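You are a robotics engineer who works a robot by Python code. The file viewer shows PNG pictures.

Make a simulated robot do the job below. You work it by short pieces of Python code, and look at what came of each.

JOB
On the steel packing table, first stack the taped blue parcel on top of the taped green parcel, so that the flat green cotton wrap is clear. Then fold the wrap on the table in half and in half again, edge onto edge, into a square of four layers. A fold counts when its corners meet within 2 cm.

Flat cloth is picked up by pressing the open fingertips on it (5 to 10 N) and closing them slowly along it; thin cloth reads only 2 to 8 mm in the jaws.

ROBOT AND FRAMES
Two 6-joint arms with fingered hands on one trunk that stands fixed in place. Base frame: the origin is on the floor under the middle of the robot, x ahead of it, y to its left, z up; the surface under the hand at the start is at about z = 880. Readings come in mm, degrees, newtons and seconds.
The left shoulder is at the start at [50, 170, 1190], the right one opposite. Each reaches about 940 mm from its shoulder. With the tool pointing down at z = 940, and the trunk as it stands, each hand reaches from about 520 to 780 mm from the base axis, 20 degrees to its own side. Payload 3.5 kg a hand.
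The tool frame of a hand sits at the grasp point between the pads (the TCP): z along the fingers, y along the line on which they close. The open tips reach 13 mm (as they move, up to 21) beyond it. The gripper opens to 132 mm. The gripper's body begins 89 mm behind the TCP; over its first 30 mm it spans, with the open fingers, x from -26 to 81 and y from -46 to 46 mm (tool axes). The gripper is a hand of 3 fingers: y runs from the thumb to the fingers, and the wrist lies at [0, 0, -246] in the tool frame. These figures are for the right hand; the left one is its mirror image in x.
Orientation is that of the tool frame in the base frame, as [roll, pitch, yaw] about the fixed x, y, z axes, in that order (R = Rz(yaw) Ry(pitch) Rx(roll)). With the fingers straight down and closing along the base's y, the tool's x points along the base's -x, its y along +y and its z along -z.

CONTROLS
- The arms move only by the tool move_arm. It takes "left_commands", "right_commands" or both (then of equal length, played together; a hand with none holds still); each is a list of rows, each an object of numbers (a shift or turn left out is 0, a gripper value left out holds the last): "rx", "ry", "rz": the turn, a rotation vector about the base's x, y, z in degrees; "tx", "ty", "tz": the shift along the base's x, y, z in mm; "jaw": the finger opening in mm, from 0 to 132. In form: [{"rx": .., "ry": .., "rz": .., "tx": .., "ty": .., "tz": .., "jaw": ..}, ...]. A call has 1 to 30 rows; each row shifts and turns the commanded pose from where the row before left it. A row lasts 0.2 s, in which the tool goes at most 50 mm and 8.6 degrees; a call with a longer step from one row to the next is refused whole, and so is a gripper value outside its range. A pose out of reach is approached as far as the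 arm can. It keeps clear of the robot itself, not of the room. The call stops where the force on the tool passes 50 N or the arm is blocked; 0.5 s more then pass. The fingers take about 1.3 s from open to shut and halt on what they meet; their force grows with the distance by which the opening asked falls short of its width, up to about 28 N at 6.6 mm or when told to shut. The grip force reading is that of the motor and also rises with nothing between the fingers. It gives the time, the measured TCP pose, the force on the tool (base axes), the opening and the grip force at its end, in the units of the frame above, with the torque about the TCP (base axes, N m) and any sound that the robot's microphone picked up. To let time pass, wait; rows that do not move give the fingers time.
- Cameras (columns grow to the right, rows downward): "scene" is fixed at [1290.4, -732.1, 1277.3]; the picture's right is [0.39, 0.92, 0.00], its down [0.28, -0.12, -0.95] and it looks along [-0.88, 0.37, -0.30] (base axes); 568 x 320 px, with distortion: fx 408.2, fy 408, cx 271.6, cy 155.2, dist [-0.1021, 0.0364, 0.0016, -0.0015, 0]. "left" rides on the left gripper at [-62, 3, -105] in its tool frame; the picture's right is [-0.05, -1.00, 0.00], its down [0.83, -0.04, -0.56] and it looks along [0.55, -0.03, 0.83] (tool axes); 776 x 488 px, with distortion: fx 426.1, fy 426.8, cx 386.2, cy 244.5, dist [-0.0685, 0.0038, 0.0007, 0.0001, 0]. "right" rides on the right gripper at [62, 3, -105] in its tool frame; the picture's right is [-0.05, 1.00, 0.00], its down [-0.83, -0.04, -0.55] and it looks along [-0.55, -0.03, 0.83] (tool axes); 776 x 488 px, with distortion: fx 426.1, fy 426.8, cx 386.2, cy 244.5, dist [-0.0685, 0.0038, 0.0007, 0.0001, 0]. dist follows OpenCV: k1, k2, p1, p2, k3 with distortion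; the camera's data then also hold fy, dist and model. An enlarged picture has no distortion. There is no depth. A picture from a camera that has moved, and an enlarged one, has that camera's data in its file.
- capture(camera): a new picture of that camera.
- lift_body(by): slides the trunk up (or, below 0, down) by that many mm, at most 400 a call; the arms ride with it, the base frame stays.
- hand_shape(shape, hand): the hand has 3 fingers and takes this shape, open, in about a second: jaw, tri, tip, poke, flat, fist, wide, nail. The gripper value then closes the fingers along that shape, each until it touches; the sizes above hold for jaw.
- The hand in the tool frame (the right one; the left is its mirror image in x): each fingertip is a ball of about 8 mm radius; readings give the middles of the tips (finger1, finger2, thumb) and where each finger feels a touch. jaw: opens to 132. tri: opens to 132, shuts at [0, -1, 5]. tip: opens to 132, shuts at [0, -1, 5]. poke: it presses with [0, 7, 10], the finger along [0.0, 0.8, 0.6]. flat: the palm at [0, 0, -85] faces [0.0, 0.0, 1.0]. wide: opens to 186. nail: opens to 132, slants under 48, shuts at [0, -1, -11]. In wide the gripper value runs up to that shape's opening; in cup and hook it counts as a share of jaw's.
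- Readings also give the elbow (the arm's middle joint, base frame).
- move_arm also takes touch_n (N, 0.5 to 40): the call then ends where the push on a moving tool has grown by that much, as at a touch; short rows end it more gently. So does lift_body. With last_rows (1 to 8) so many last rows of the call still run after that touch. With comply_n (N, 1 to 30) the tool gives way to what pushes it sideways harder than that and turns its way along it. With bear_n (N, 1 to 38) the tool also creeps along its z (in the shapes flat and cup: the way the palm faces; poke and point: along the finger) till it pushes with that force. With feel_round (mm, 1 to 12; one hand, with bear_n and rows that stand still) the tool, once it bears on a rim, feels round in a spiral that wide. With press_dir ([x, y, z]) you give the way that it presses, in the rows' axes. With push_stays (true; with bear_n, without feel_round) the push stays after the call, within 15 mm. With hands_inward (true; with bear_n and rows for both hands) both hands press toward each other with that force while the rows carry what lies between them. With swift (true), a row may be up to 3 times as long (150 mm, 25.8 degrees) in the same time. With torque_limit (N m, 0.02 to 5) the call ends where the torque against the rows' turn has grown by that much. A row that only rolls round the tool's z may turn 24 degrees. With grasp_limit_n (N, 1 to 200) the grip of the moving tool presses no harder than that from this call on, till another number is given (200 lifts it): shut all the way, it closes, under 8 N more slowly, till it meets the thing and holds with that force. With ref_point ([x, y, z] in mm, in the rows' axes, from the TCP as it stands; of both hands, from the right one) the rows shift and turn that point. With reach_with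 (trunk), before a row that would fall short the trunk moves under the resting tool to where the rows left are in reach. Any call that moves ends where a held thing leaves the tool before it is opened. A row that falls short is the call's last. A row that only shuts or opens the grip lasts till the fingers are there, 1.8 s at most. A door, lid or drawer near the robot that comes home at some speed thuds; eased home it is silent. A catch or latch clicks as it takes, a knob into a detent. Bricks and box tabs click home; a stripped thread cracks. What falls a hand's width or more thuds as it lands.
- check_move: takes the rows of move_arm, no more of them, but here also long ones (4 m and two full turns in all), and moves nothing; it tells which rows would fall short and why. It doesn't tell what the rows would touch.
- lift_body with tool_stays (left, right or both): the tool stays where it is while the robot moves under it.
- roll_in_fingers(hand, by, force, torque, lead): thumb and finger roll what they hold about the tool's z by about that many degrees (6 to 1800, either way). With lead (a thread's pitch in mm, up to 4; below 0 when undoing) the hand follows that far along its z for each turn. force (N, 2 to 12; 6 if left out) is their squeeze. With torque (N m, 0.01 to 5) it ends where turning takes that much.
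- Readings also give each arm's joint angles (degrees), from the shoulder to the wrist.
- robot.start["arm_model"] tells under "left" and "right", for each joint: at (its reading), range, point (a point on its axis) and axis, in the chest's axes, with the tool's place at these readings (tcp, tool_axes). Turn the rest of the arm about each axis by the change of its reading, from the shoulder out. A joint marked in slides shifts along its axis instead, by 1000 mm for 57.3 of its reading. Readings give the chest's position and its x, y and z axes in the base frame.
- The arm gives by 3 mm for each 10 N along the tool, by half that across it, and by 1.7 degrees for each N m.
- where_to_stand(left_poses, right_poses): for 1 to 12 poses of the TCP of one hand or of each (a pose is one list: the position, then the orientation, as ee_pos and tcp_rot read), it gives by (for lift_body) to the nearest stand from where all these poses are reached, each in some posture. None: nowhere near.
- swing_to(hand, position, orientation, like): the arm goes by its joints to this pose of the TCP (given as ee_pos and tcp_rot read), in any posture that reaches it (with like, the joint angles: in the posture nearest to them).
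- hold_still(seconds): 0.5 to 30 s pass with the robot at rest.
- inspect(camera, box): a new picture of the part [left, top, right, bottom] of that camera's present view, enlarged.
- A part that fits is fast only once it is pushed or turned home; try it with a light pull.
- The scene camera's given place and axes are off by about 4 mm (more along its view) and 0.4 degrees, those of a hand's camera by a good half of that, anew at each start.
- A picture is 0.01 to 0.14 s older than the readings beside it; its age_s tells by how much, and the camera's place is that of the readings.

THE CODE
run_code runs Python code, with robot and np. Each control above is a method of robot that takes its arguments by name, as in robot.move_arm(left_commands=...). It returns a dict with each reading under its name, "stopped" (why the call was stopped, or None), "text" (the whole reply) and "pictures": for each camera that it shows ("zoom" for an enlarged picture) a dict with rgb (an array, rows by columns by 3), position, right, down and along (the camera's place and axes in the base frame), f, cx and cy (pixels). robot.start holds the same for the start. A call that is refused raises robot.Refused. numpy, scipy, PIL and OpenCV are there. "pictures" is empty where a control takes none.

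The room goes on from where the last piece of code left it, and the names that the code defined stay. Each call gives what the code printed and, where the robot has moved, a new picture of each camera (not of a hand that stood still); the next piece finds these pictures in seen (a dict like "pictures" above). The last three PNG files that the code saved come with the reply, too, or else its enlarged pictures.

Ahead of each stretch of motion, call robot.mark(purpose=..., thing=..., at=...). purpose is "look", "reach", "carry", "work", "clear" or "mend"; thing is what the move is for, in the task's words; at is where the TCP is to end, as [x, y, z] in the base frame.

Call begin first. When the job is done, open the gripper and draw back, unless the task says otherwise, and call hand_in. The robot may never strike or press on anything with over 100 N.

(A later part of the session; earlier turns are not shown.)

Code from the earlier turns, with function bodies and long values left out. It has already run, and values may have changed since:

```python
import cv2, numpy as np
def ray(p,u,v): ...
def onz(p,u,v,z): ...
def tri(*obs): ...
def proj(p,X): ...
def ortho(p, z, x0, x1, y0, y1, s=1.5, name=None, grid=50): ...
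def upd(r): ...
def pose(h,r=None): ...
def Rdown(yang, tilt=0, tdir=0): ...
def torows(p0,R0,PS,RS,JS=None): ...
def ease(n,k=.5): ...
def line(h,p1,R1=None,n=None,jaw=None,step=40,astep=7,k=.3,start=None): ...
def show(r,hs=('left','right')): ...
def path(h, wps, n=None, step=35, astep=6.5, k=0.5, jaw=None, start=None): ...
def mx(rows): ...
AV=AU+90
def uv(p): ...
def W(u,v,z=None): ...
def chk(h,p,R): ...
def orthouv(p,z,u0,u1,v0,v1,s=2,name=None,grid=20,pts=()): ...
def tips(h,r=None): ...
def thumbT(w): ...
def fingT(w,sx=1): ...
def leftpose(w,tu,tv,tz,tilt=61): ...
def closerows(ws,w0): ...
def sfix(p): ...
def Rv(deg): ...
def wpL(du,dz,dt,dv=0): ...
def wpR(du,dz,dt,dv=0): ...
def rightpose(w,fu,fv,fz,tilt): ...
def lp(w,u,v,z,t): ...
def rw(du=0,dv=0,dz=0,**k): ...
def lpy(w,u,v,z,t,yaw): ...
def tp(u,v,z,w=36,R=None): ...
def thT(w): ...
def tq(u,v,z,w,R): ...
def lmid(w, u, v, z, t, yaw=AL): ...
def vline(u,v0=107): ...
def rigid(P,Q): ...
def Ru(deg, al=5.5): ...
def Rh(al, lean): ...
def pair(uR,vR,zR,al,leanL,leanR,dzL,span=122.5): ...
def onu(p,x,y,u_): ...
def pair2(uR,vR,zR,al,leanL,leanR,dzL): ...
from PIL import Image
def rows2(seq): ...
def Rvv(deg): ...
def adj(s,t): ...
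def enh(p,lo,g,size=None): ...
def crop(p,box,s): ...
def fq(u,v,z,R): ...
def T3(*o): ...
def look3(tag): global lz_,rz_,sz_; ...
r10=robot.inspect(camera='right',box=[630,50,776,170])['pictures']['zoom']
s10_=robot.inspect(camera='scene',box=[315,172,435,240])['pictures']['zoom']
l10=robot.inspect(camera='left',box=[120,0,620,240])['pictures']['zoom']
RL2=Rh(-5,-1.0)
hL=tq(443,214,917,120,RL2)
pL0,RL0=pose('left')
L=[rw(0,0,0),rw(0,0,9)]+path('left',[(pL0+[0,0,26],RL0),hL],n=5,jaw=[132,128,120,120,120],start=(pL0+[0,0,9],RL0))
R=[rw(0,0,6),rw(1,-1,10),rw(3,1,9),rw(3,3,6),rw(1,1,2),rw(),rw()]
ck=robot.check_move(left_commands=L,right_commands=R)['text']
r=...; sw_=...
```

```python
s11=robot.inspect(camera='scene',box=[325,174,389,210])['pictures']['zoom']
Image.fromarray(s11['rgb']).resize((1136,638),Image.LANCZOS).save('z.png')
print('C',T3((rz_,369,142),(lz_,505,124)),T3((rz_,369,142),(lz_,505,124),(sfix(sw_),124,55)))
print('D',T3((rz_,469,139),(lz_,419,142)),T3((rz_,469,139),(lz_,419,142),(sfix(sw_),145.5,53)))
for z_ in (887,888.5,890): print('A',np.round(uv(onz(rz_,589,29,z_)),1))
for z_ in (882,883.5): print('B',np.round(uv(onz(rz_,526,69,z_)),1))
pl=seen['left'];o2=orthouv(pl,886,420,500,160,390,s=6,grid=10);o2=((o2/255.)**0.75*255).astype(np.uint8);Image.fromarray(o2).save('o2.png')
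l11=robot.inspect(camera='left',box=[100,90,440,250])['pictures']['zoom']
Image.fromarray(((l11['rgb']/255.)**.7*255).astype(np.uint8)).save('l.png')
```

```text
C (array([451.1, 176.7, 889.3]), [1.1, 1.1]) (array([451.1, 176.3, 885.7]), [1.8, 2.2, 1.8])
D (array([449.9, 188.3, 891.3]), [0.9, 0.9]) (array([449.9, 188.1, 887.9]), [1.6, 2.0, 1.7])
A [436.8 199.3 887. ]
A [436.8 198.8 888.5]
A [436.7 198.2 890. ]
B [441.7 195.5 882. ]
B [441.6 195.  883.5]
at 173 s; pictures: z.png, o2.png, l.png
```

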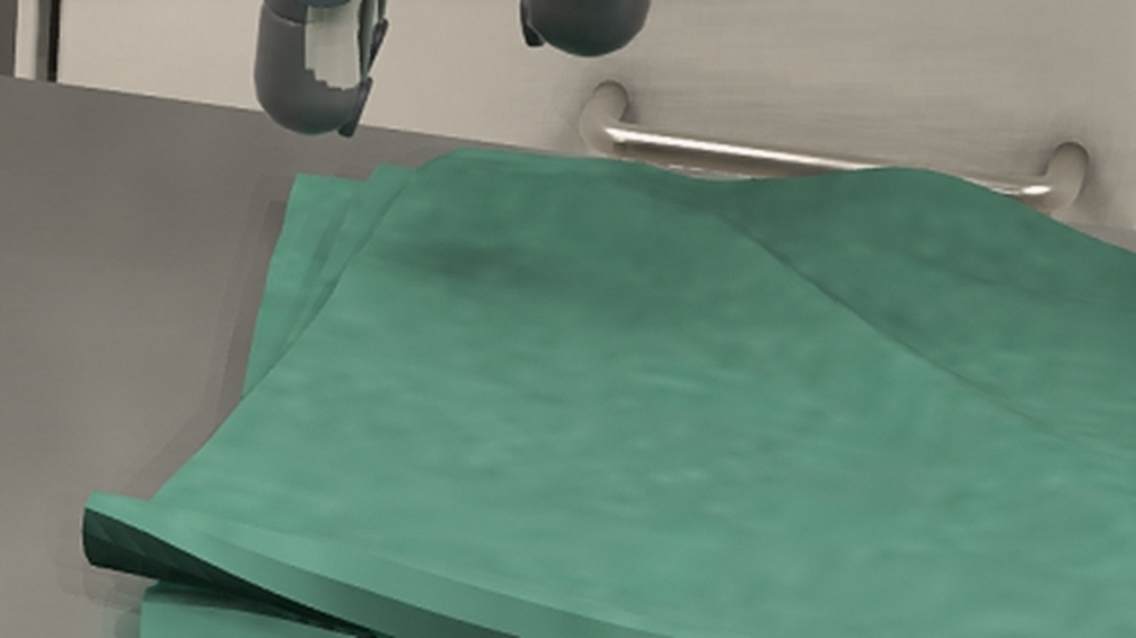

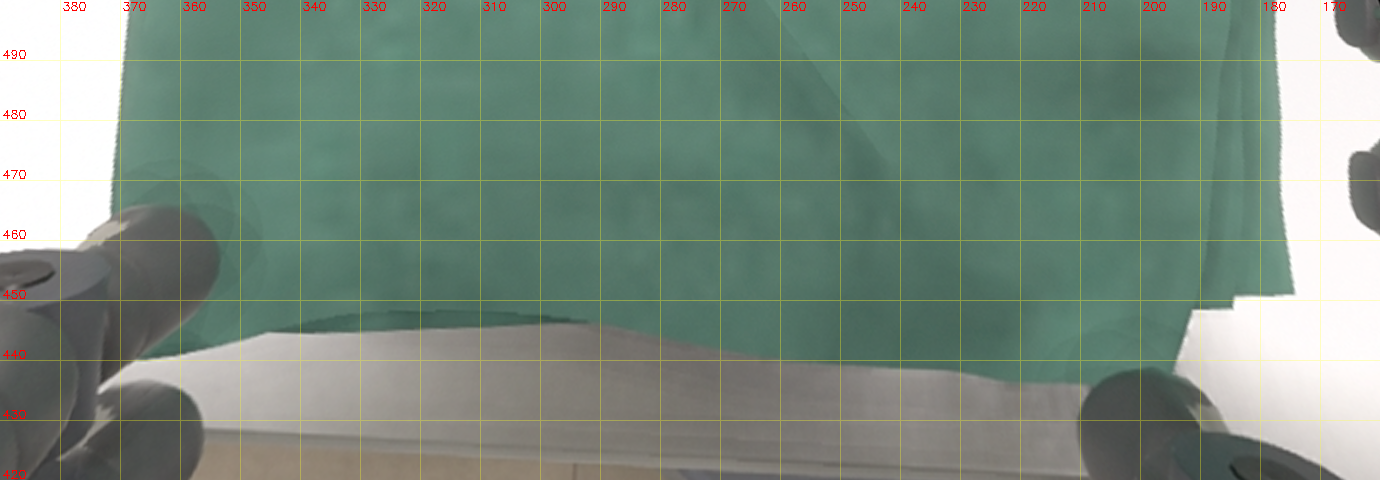

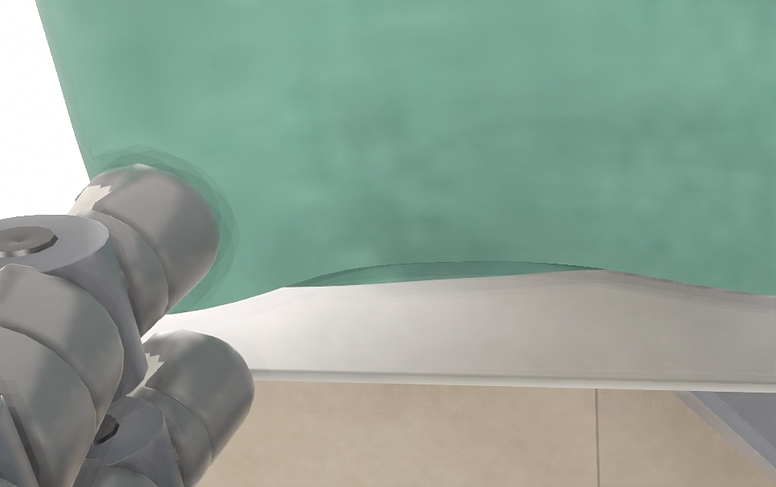

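```python
tL=tips('left');d=np.array([441.0,210.5,894])-tL[2]
robot.mark(purpose='mend',thing='green cotton wrap: press on the outer margin and behind the crease',at=[float(x) for x in pose('left')[0]+W(*d)])
r=upd(robot.move_arm(left_commands=[rw(d[0]*.7,d[1]*.7,d[2]*.45),rw(d[0]*.3,d[1]*.3,d[2]*.4),rw(0,0,d[2]*.15)]));print(np.round(tips('left'),1).tolist())
r=upd(robot.move_arm(left_commands=[rw()]*7,bear_n=7,press_dir=[0,0,-1],push_stays=True));show(r,['left'])
print(np.round(tips('left'),1).tolist(),'moment uvz',np.round(uv(np.array(r['left_moment'])),3));print(r['text'][-900:])
look3('d')
sw_=robot.inspect(camera='scene',box=[315,172,435,240])['pictures']['zoom']
Image.fromarray(sw_['rgb']).resize((1136,638),Image.LANCZOS).save('z.png')
```

```text
[[465.0, 342.7, 896.1], [440.8, 345.6, 896.2], [440.7, 207.6, 893.8]]
t 175.3 stopped None
left ee_pos=[517.3, -92.2, 895.3] tcp_rot=[179.1, 0.0, 133.0] wrist_force=[1.6, 1.7, 8.5] opening=120.6 finger_force=0.0 fingertips=[[-11.7, 67.7, 5.0], [12.1, 68.5, 5.2], [0.2, -69.8, 4.1]] joint angles=[-29.8, 84.7, 0.0, 6.7, -0.8, -84.3, 72.8]
left_mean force [0.34, 0.34, 4.37]
left_still pressing with 7
right_mean force [0.13, -0.11, -0.13]
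left joints allow a turn about the tool's z of [240.0, -100.0]
[[464.3, 343.3, 891.4], [440.6, 346.2, 891.2], [440.2, 207.4, 890.1]] moment uvz [-0.4  0.1  0. ]
t: [-0.24, 0.29, 0.02]
left_opening: 120.6
left_finger_force: 0.0
left_shape: jaw
left_fingertips: [[-11.7, 67.7, 5.0], [12.1, 68.5, 5.2], [0.2, -69.8, 4.1]]
left_joint angles: [-29.8, 84.7, 0.0, 6.7, -0.8, -84.3, 72.8]
left_elbow: [430.5, -48.7, 1151.7]
right_ee_pos: [442.2, -241.2, 943.6]
right_tcp_rot: [-164.9, -0.5, 140.4]
right_wrist_force: [0.1, 0.8, -0.7]
right_mean force: [0.13, -0.11, -0.13]
right_moment: [-0.02, -0.03, 0.0]
right_opening: 131.7
right_finger_force: 0.0
right_shape: jaw
right_fingertips: [[12.1, 74.3, 4.6], [-12.1, 74.3, 5.9], [0.1, -74.5, 4.1]]
right_joint angles: [3.2, 88.8, 0.0, 0.9, -12.0, -98.3, -54.3]
right_elbow: [386.6, -184.6, 1186.2]
left joints allow a turn about the tool's z of: [240.0, -100.0]
trunk travel left (down, up): [-677.0, 33.0]
chest position: [-0.6, -0.4, 1190.9]
chest axes: [[1.0, 0.0, -0.0005], [0.0, 1.0, 0.0002], [0.0005, -0.0002, 1.0]]
at 175 s; pictures: scene, left, r.png, l.png, z.png
```

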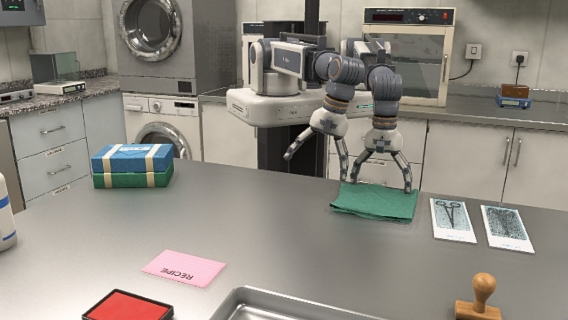

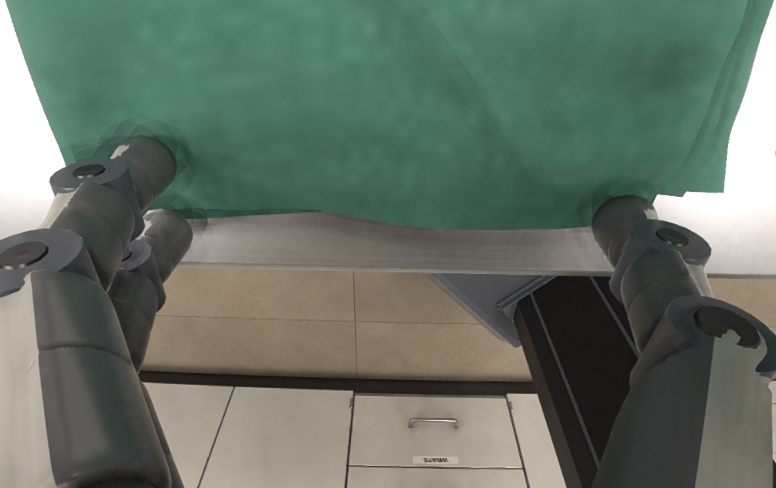

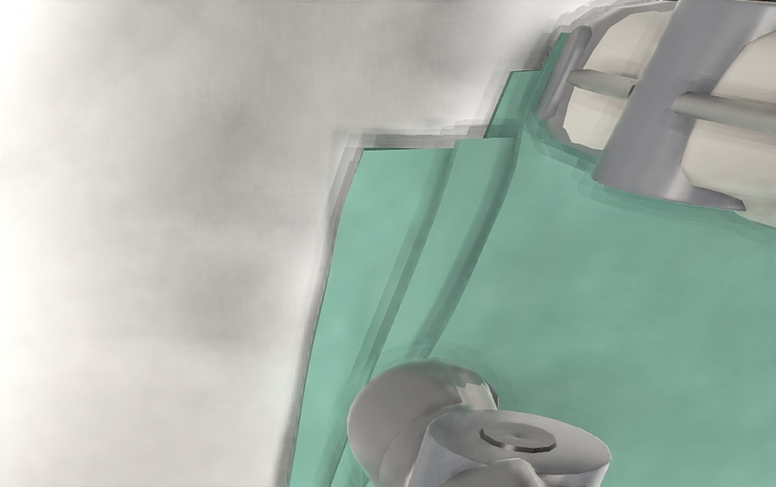

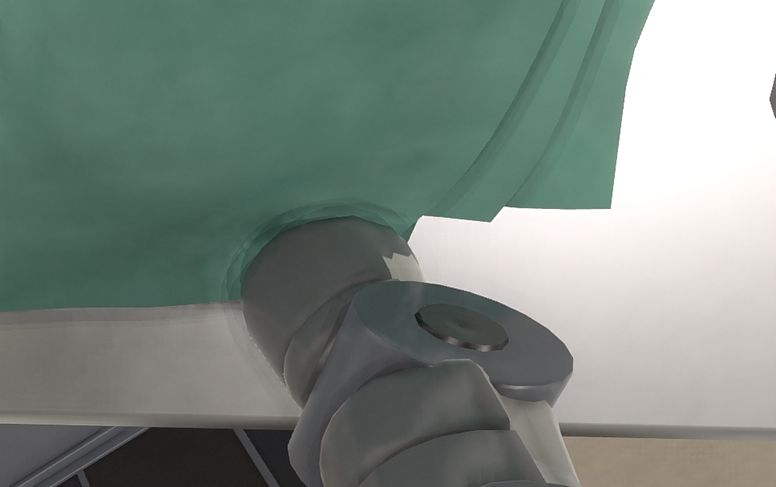

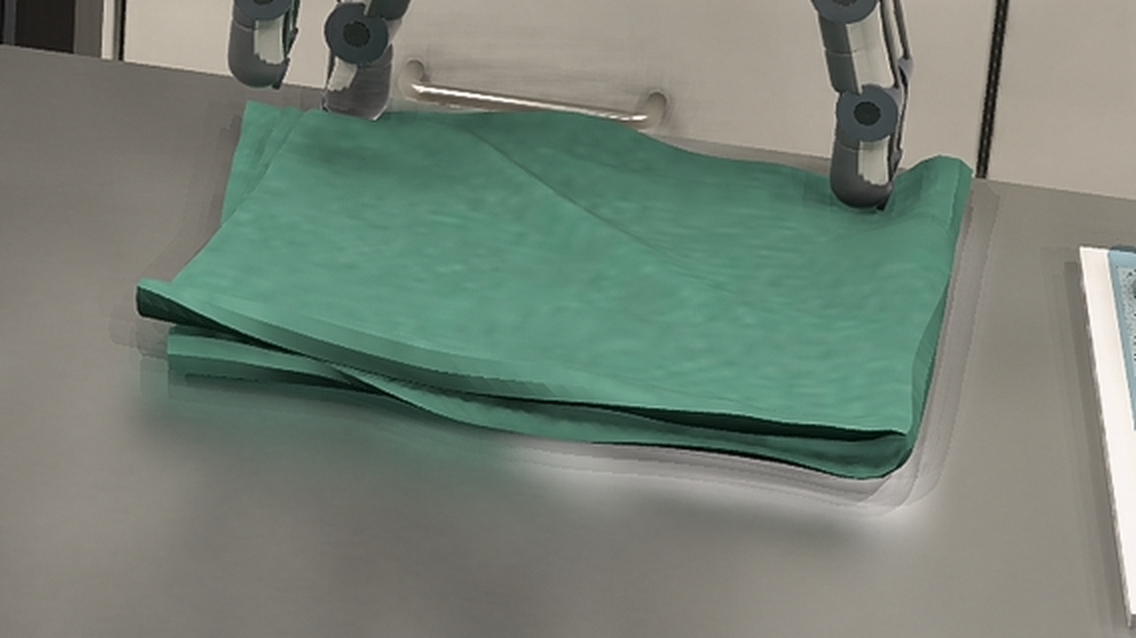

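```python
rv=Ru(-0.8,-5).as_rotvec(degrees=True)
rows=[dict(rx=float(rv[0]),ry=float(rv[1]),rz=0.),rw(),rw(jaw=124.),rw(jaw=128.),rw(jaw=132.),rw(),rw()]
robot.mark(purpose='mend',thing='green cotton wrap: draw the outer layer taut',at=[float(x) for x in pose('left')[0]])
r=upd(robot.move_arm(left_commands=rows,bear_n=8,press_dir=[0,0,-1],push_stays=True));show(r,['left'])
print(np.round(tips('left'),1).tolist(),'moment uvz',uv(np.array(r['left_moment'])).round(2).tolist())
look3('e')
sw_=robot.inspect(camera='scene',box=[315,172,435,240])['pictures']['zoom']
Image.fromarray(sw_['rgb']).resize((1136,638),Image.LANCZOS).save('z.png')
```

```text
t 177.6 stopped None
left ee_pos=[517.1, -92.9, 894.3] tcp_rot=[179.4, 0.4, 133.0] wrist_force=[-0.3, 0.3, 5.9] opening=131.8 finger_force=0.1 fingertips=[[-12.0, 76.9, 4.7], [11.9, 74.0, 5.0], [-0.5, -76.8, 4.1]] joint angles=[-29.6, 84.7, 0.0, 6.6, -0.5, -84.1, 72.6]
left_mean force [-0.53, 0.17, 7.34]
left_still pressing with 8
right_mean force [-0.2, -0.11, -0.02]
left joints allow a turn about the tool's z of [240.0, -100.0]
[[465.7, 351.7, 890.5], [441.7, 351.0, 890.0], [440.6, 199.7, 889.4]] moment uvz [0.01, -0.0, -0.01]
at 178 s; pictures: scene, left, r.png, l.png, z.png
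```

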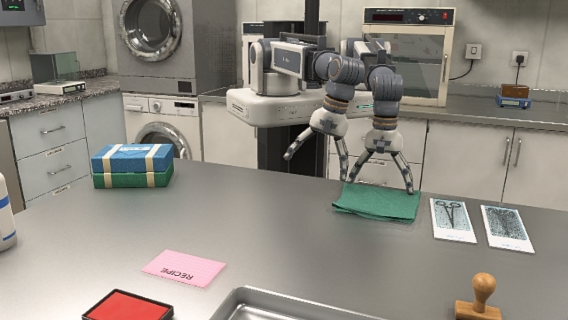

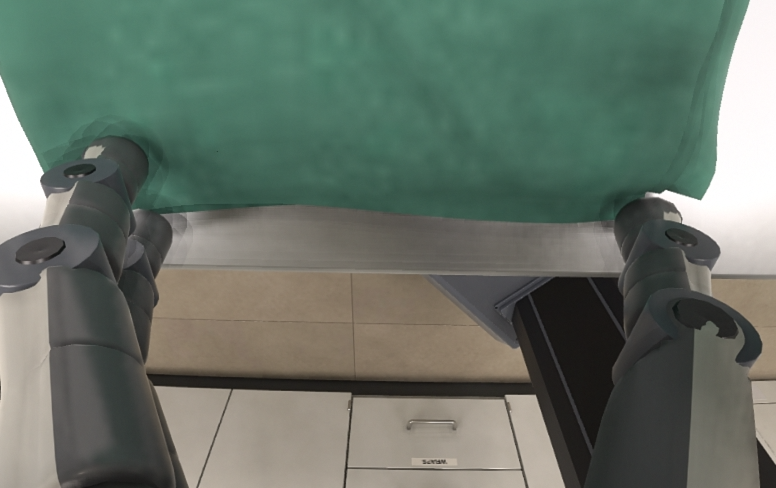

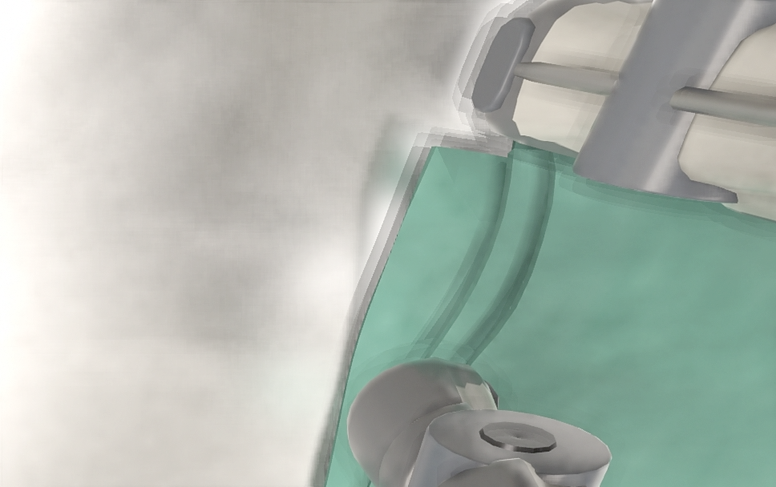

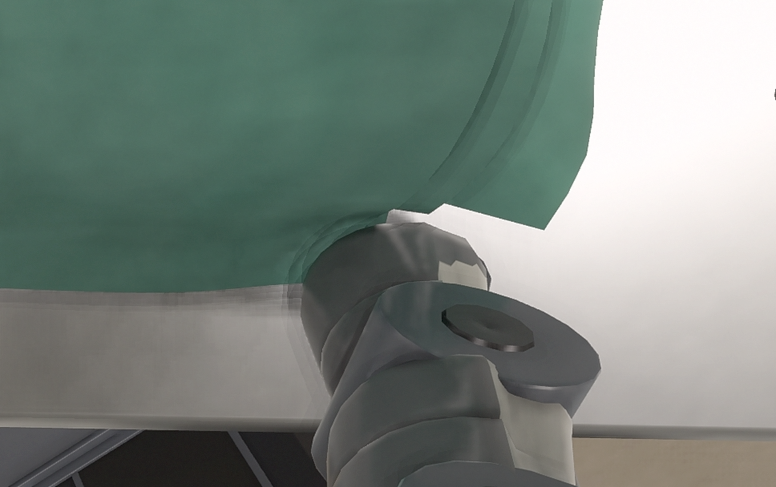

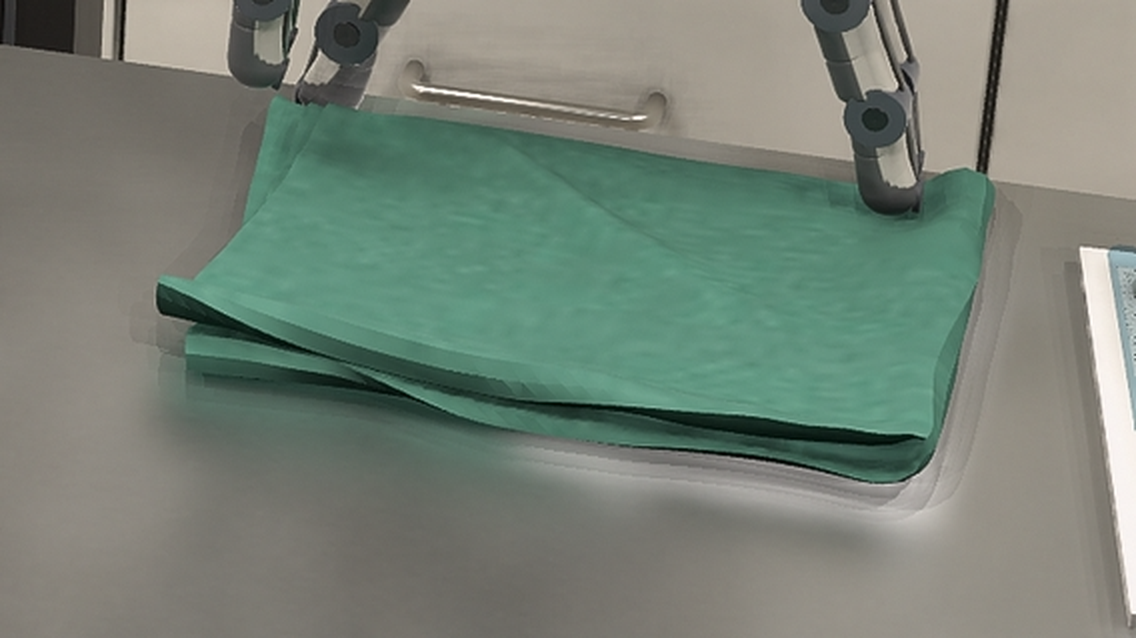

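```python
pL0,RL0=pose('left');c=W(*tips('left')[2]);Q=Ru(3.2,-5)
p1=c+Q.apply(pL0-c)+[0,0,-1.0]
L=torows(pL0,RL0,[p1,p1+[0,0,2],p1+W(0,1,12),p1+W(0,6,26),p1+W(0,14,32)],[Q*RL0]*3+[Ru(1.6,-5)*RL0,RL0])
L.insert(1,rw())
robot.mark(purpose='mend',thing='green cotton wrap: let go of the outer layer',at=[float(x) for x in p1+W(0,14,32)])
r=upd(robot.move_arm(left_commands=L));show(r,['left'])
print(np.round(tips('left'),1).tolist())
look3('f')
sw_=robot.inspect(camera='scene',box=[315,172,435,240])['pictures']['zoom']
Image.fromarray(sw_['rgb']).resize((1136,638),Image.LANCZOS).save('z.png')
```

```text
t 179.5 stopped None
left ee_pos=[526.5, -84.0, 927.8] tcp_rot=[179.6, 0.1, 132.8] wrist_force=[0.7, 0.0, 0.2] opening=131.1 finger_force=0.1 fingertips=[[-11.4, 74.2, 5.4], [11.9, 74.0, 5.0], [0.0, -74.7, 4.4]] joint angles=[-28.2, 88.2, 0.0, 6.7, -0.4, -87.8, 71.2]
left joints allow a turn about the tool's z of [240.0, -100.0]
[[466.2, 361.9, 922.9], [443.0, 363.9, 923.3], [441.1, 214.7, 922.9]]
at 179 s; pictures: scene, left, r.png, l.png, z.png
```

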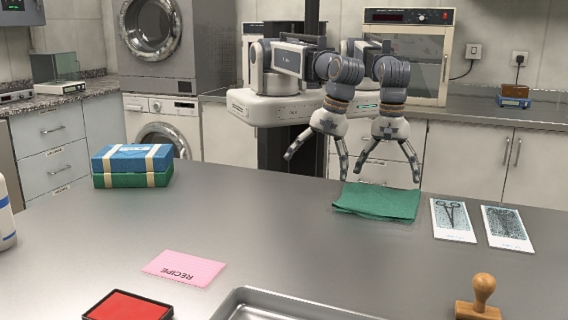

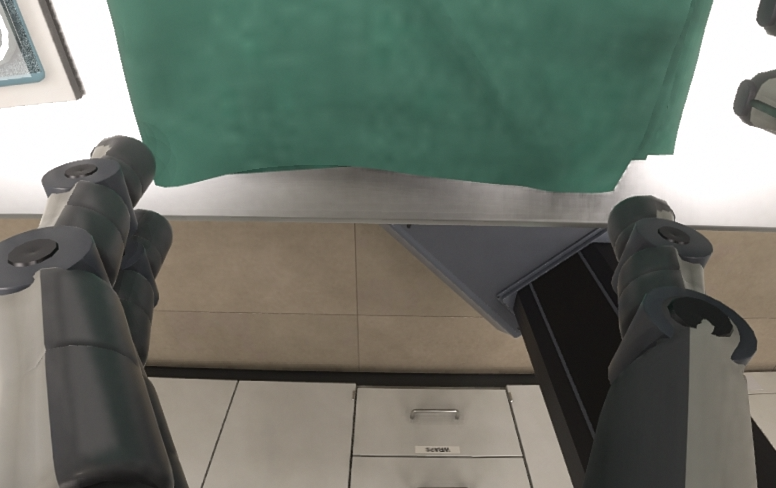

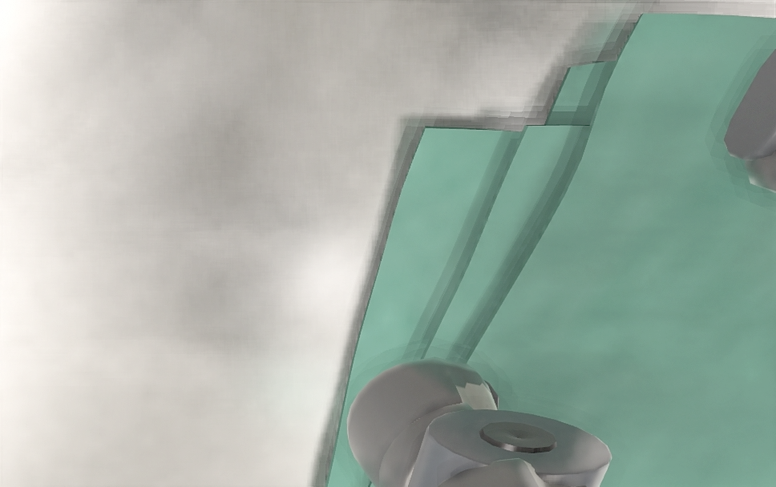

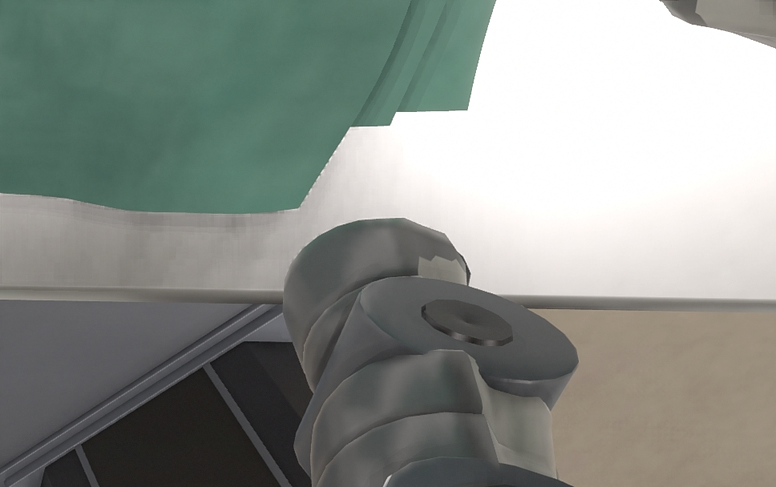

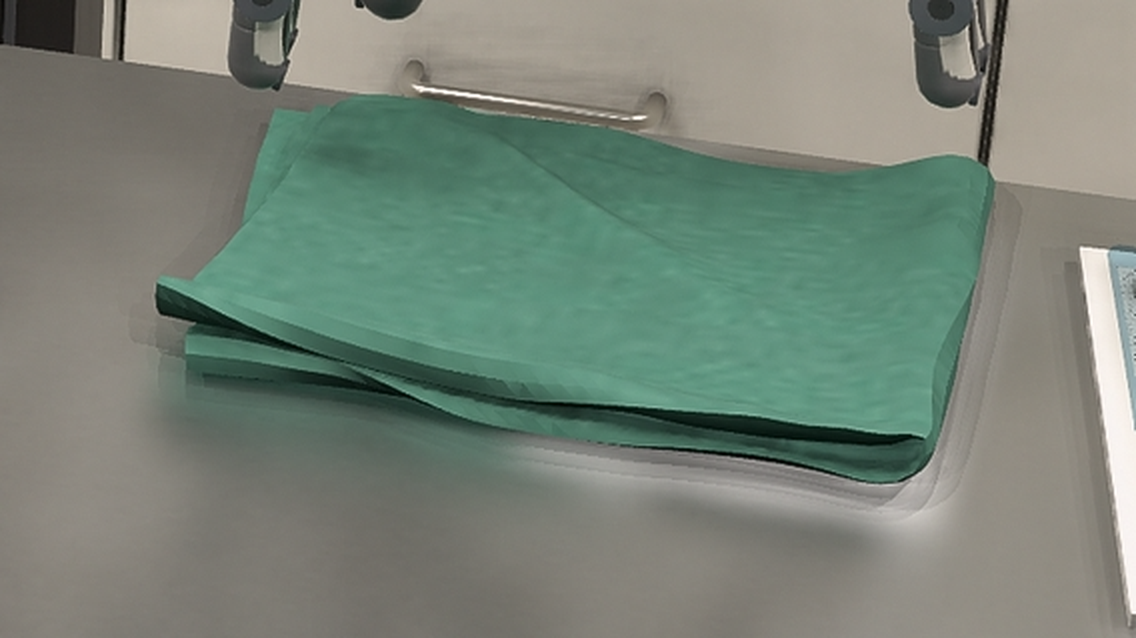

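```python
print('C',T3((rz_,426,126),(lz_,468,110)),T3((rz_,426,126),(lz_,468,110),(sfix(sw_),136.5,55)))
print('D',T3((rz_,527,126),(lz_,390,125)),T3((rz_,527,126),(lz_,390,125),(sfix(sw_),158,53)))
print('A',T3((rz_,642,14),(lz_,299,208)),T3((rz_,642,14),(lz_,299,208),(sfix(sw_),172,49.5)))
for z_ in (882,883.5): print('B',np.round(uv(onz(rz_,569,66,z_)),1))
pl=seen['left'];o2=orthouv(pl,886,420,500,160,390,s=6,grid=10);o2=((o2/255.)**0.75*255).astype(np.uint8);Image.fromarray(o2).save('o2.png')
l11=robot.inspect(camera='left',box=[130,110,400,240])['pictures']['zoom']
Image.fromarray(((l11['rgb']/255.)**.7*255).astype(np.uint8)).save('l.png')
```

```text
C (array([448.6, 184.1, 887.9]), [0.2, 0.2]) (array([448.6, 183.5, 885.1]), [1.3, 1.4, 1.4])
D (array([447.8, 195.5, 890. ]), [0.4, 0.4]) (array([447.9, 195.2, 887.5]), [1.1, 1.5, 1.3])
A (array([435.2, 204. , 888.9]), [0.7, 0.7]) (array([435. , 202.8, 886. ]), [2.0, 1.7, 2.4])
B [441.9 200.4 882. ]
B [441.8 199.8 883.5]
at 179 s; pictures: o2.png, l.png
```

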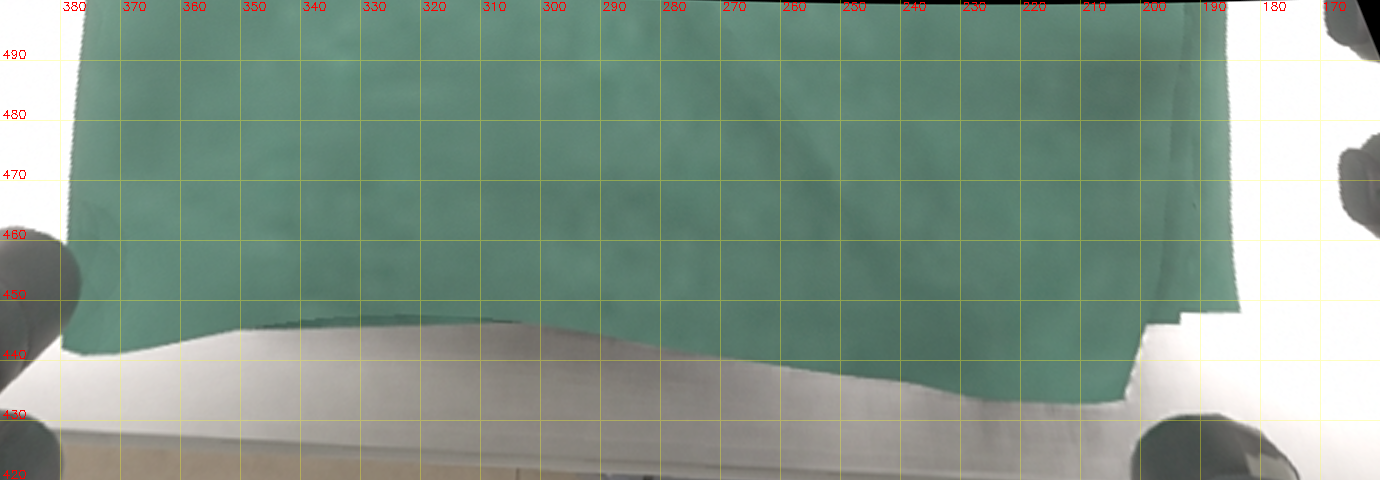

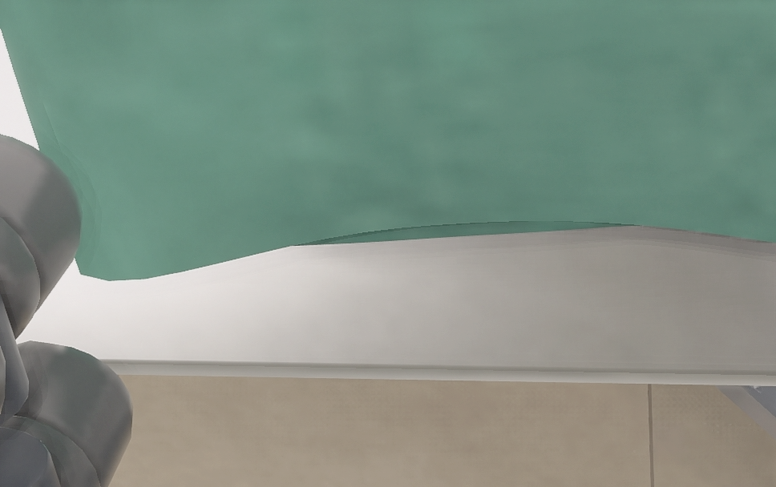

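```python
RLt=Rdown(AV+20);RRs=Rh(-3,4)
gL=tq(451.5,196.0,895,132,RLt);gR=fq(597,203,903,RRs)
pL0,RL0=pose('left');pR0,RR0=pose('right')
n=7
mL=tq(450,198,915,132,RLt);mR=fq(590,200,925,Rh(-2,5))
L=path('left',[mL,gL],n=n);R=path('right',[mR,gR],n=n)
print(mx(L),mx(R));ck=robot.check_move(left_commands=L,right_commands=R)['text'];print(ck[:120])
if 'every row is in reach' in ck:
    robot.mark(purpose='mend',thing='green cotton wrap: pin the inner corners, touch the top layer',at=[float(x) for x in gR[0]])
    r=upd(robot.move_arm(left_commands=L,right_commands=R));print(r['stopped'],r['left_wrist_force'],r['right_wrist_force'])
    print(np.round(tips('left')[2],1).tolist(),np.round(tips('right')[:2],1).tolist())
    def look4():
        global lz_,rz_,sw_
        lz_=robot.inspect(camera='left',box=[520,130,776,291])['pictures']['zoom']
        rz_=robot.inspect(camera='right',box=[500,60,776,320])['pictures']['zoom']
        sw_=robot.inspect(camera='scene',box=[315,172,435,240])['pictures']['zoom']
        g=lambda p,e:Image.fromarray(((p['rgb']/255.)**e*255).astype(np.uint8))
        g(rz_,.65).save('r.png');g(lz_,.75).save('l.png');g(sw_,.9).resize((1136,638),Image.LANCZOS).save('z.png')
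    look4()
```

```text
(7, np.float64(17.593401789575402), np.float64(5.306585211110754)) (7, np.float64(23.65600528099992), np.float64(2.506887129886303))
every row is in reach
left fingertips at the last pose, as now bent (base frame): [[533.0, -21.0, 893.0], [510.0, -12.0,
None [0.9, 0.0, 0.4] [1.0, 0.4, -0.3]
[451.6, 197.9, 894.2] [[584.5, 202.3, 904.0], [608.7, 200.9, 902.7]]
at 181 s; pictures: scene, right, left, r.png, l.png, z.png
```

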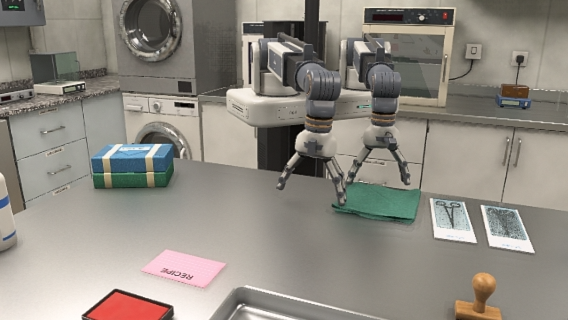

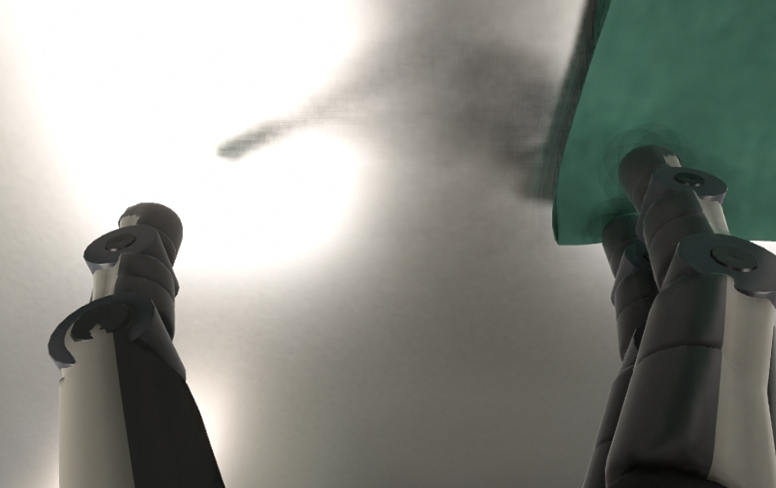

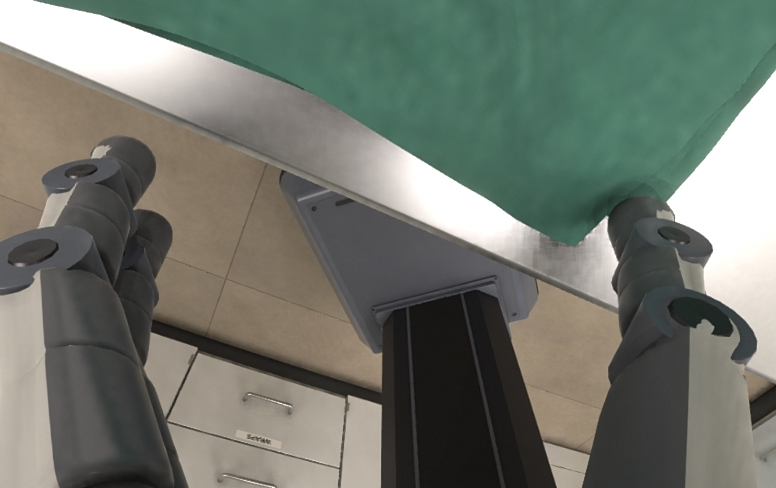

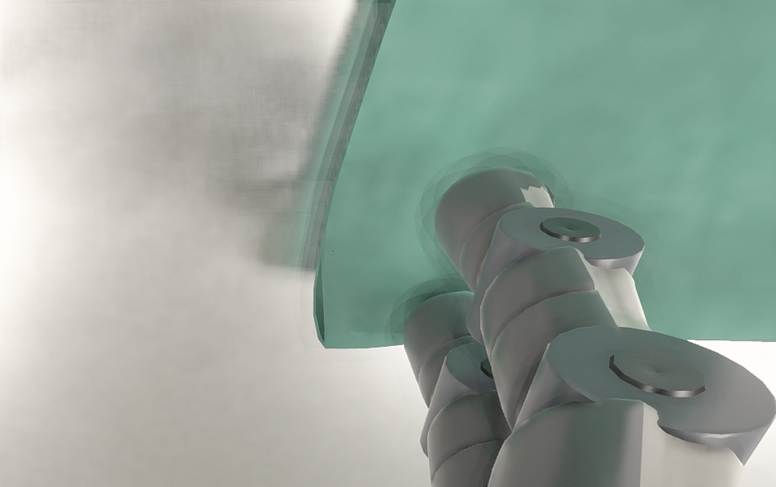

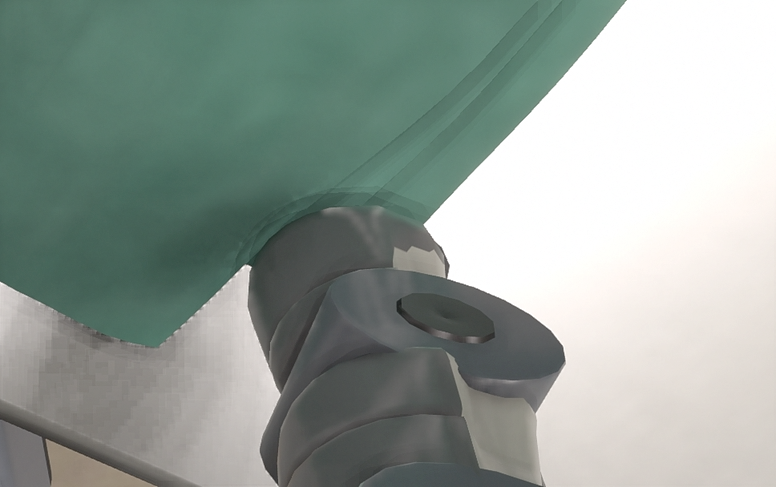

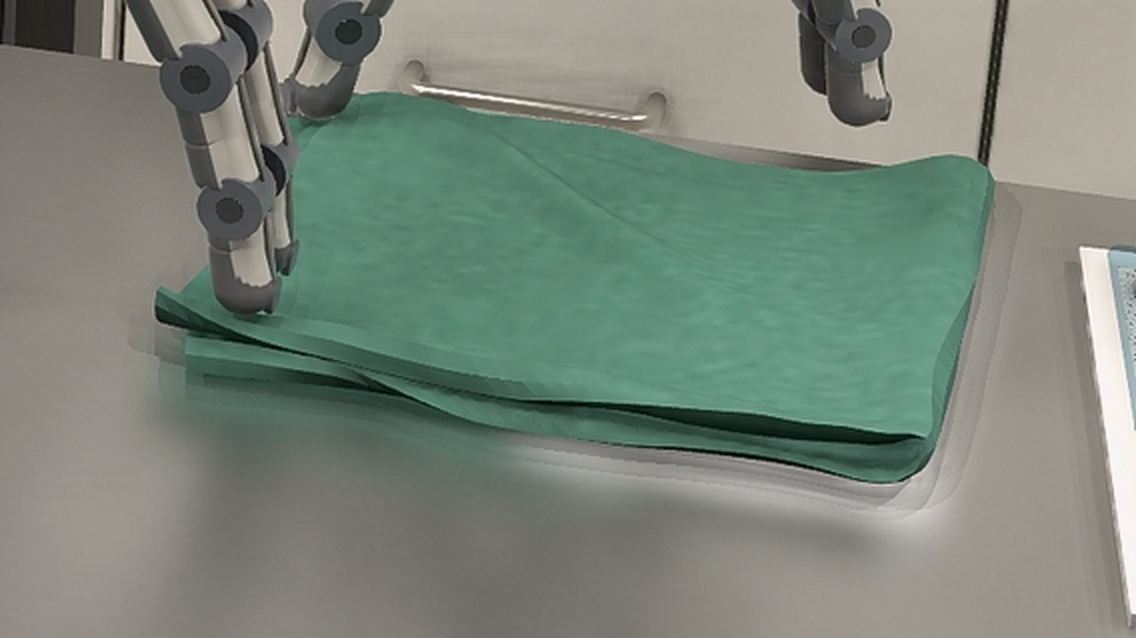

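```python
r=upd(robot.move_arm(left_commands=[rw(0,-2.2,-1)]+[rw()]*6,right_commands=[rw(0,0,-6)]+[rw()]*6,bear_n=6,press_dir=[0,0,-1],push_stays=True));show(r)
print(np.round(tips('left')[2],1).tolist(),np.round(tips('right')[:2],1).tolist())
look4()
```

```text
t 183.2 stopped None
left ee_pos=[494.0, -86.1, 892.4] tcp_rot=[-179.4, -0.2, 158.2] wrist_force=[-0.1, 0.0, 4.7] opening=130.5 finger_force=0.1 fingertips=[[-11.4, 74.2, 5.4], [11.9, 74.0, 5.0], [-0.5, -76.7, 3.7]] joint angles=[-29.7, 84.2, 0.0, 5.4, 0.6, -84.2, 97.9]
right ee_pos=[526.7, -301.1, 899.0] tcp_rot=[-176.5, 0.0, 134.9] wrist_force=[-0.6, -0.3, 3.3] opening=131.2 finger_force=0.1 fingertips=[[12.1, 74.3, 4.6], [-11.9, 73.2, 4.7], [0.1, -74.5, 4.1]] joint angles=[13.8, 84.9, 0.0, 4.8, -3.1, -86.8, -58.6]
left_mean force [0.25, 0.26, 3.69]
left_still pressing with 6
right_mean force [-0.08, -0.08, 2.45]
right_still pressing with 6
left joints allow a turn about the tool's z of [270.0, -70.0]
right joints allow a turn about the tool's z of [230.0, -110.0]
[452.0, 193.9, 889.5] [[585.1, 202.1, 889.9], [609.0, 199.6, 889.8]]
at 183 s; pictures: scene, right, left, r.png, l.png, z.png
```

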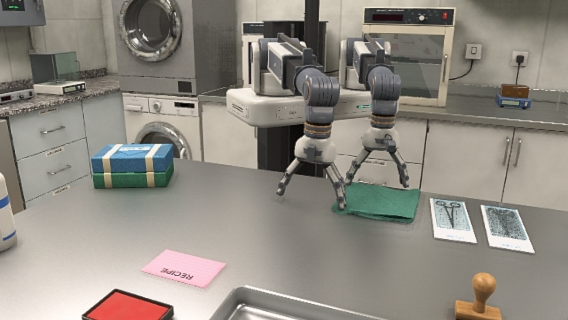

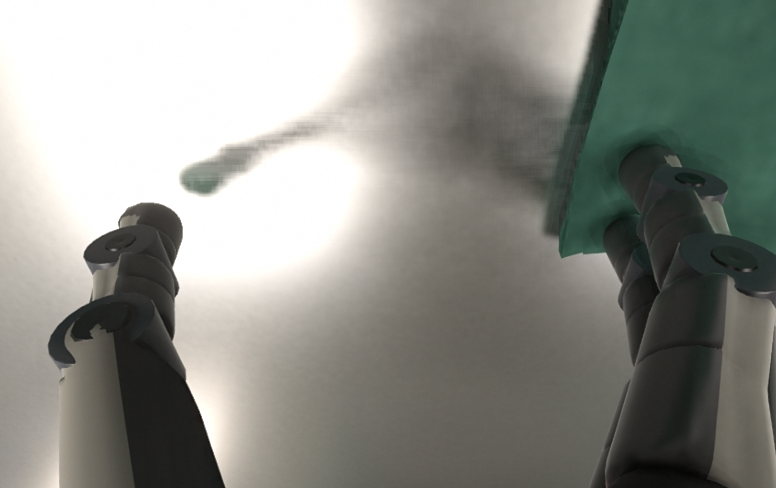

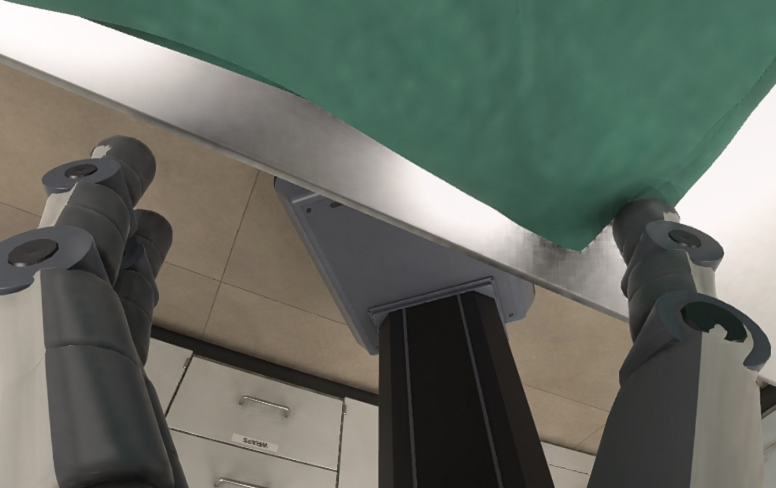

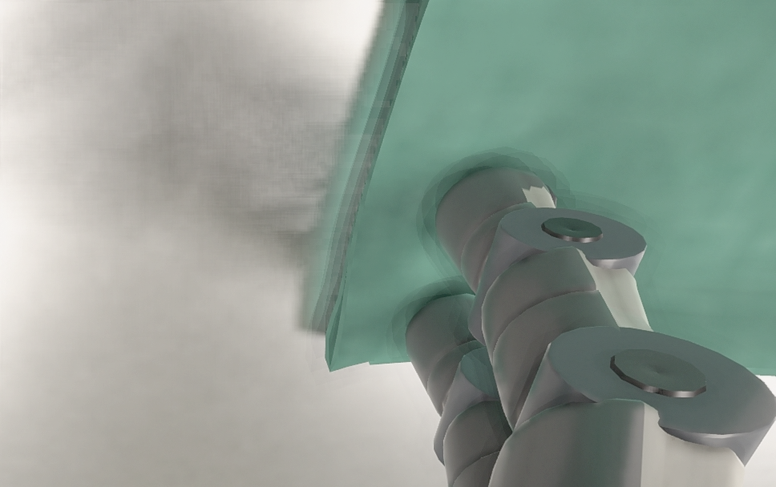

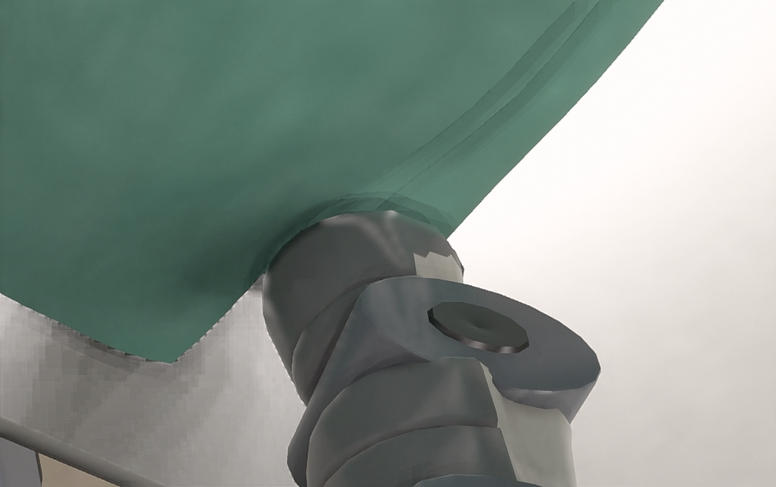

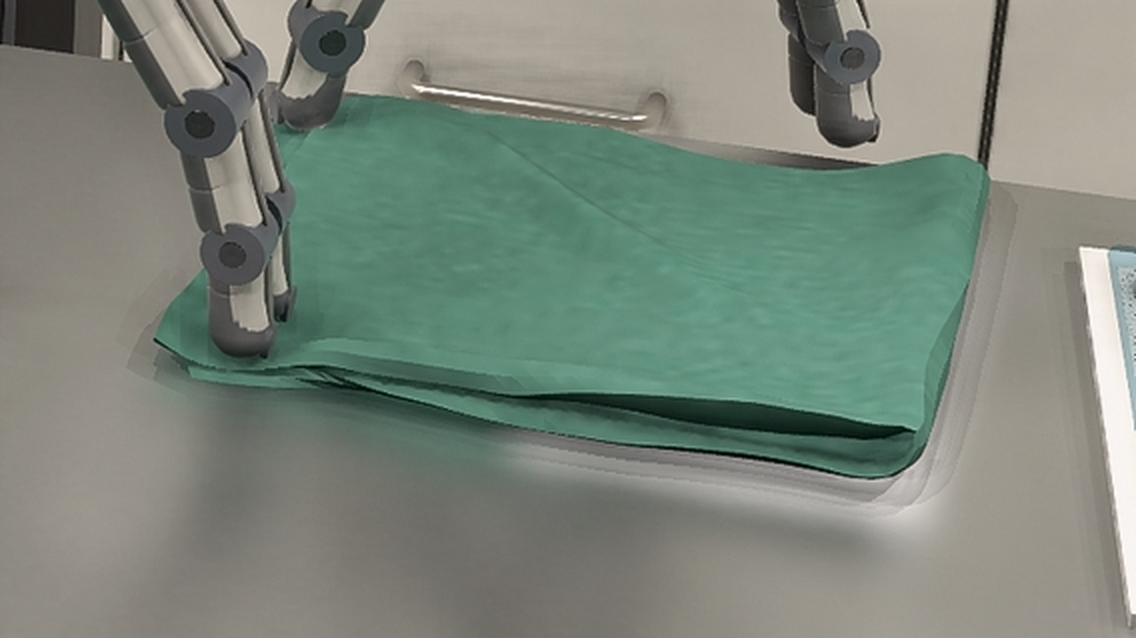

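```python
print('A before',np.round(uv(onz(lz_,175,362,888)),1))
robot.mark(purpose='mend',thing='green cotton wrap: slide the top layer onto the inner corners',at=[float(x) for x in pose('right')[0]+W(10,0,0)])
r=upd(robot.move_arm(right_commands=[rw(2,0),rw(3,0),rw(3,0),rw(2,0)],bear_n=4,press_dir=[0,0,-1],push_stays=True));show(r)
print(np.round(tips('left')[2],1).tolist(),np.round(tips('right')[:2],1).tolist(),uv(np.array(r['left_wrist_force'])).round(1),uv(np.array(r['right_wrist_force'])).round(1))
look4()
```

```text
A before [436.7 202.  888. ]
t 184.3 stopped None
left ee_pos=[493.6, -86.5, 892.8] tcp_rot=[-179.3, -0.1, 158.3] wrist_force=[1.4, -0.4, 5.7] opening=131.3 finger_force=0.0 fingertips=[[-11.4, 74.2, 5.4], [11.9, 74.0, 5.0], [0.3, -74.9, 4.0]] joint angles=[-29.7, 84.2, 0.0, 5.3, 0.8, -84.2, 98.0]
right ee_pos=[533.7, -307.1, 900.3] tcp_rot=[-176.4, -0.2, 135.2] wrist_force=[-1.1, 2.7, 4.2] opening=131.5 finger_force=0.1 fingertips=[[12.1, 74.3, 4.6], [-11.9, 73.2, 4.7], [0.1, -74.5, 4.1]] joint angles=[14.3, 85.0, 0.0, 5.3, -3.0, -87.0, -59.4]
left_still pressing with 6
right_still pressing with 4
right joints allow a turn about the tool's z of [230.0, -110.0]
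[450.7, 194.8, 889.7] [[593.9, 202.2, 891.1], [617.8, 199.9, 891.0]] [1.3 0.6 5.7] [-2.6  1.3  4.2]
at 184 s; pictures: scene, right, r.png, l.png, z.png
```

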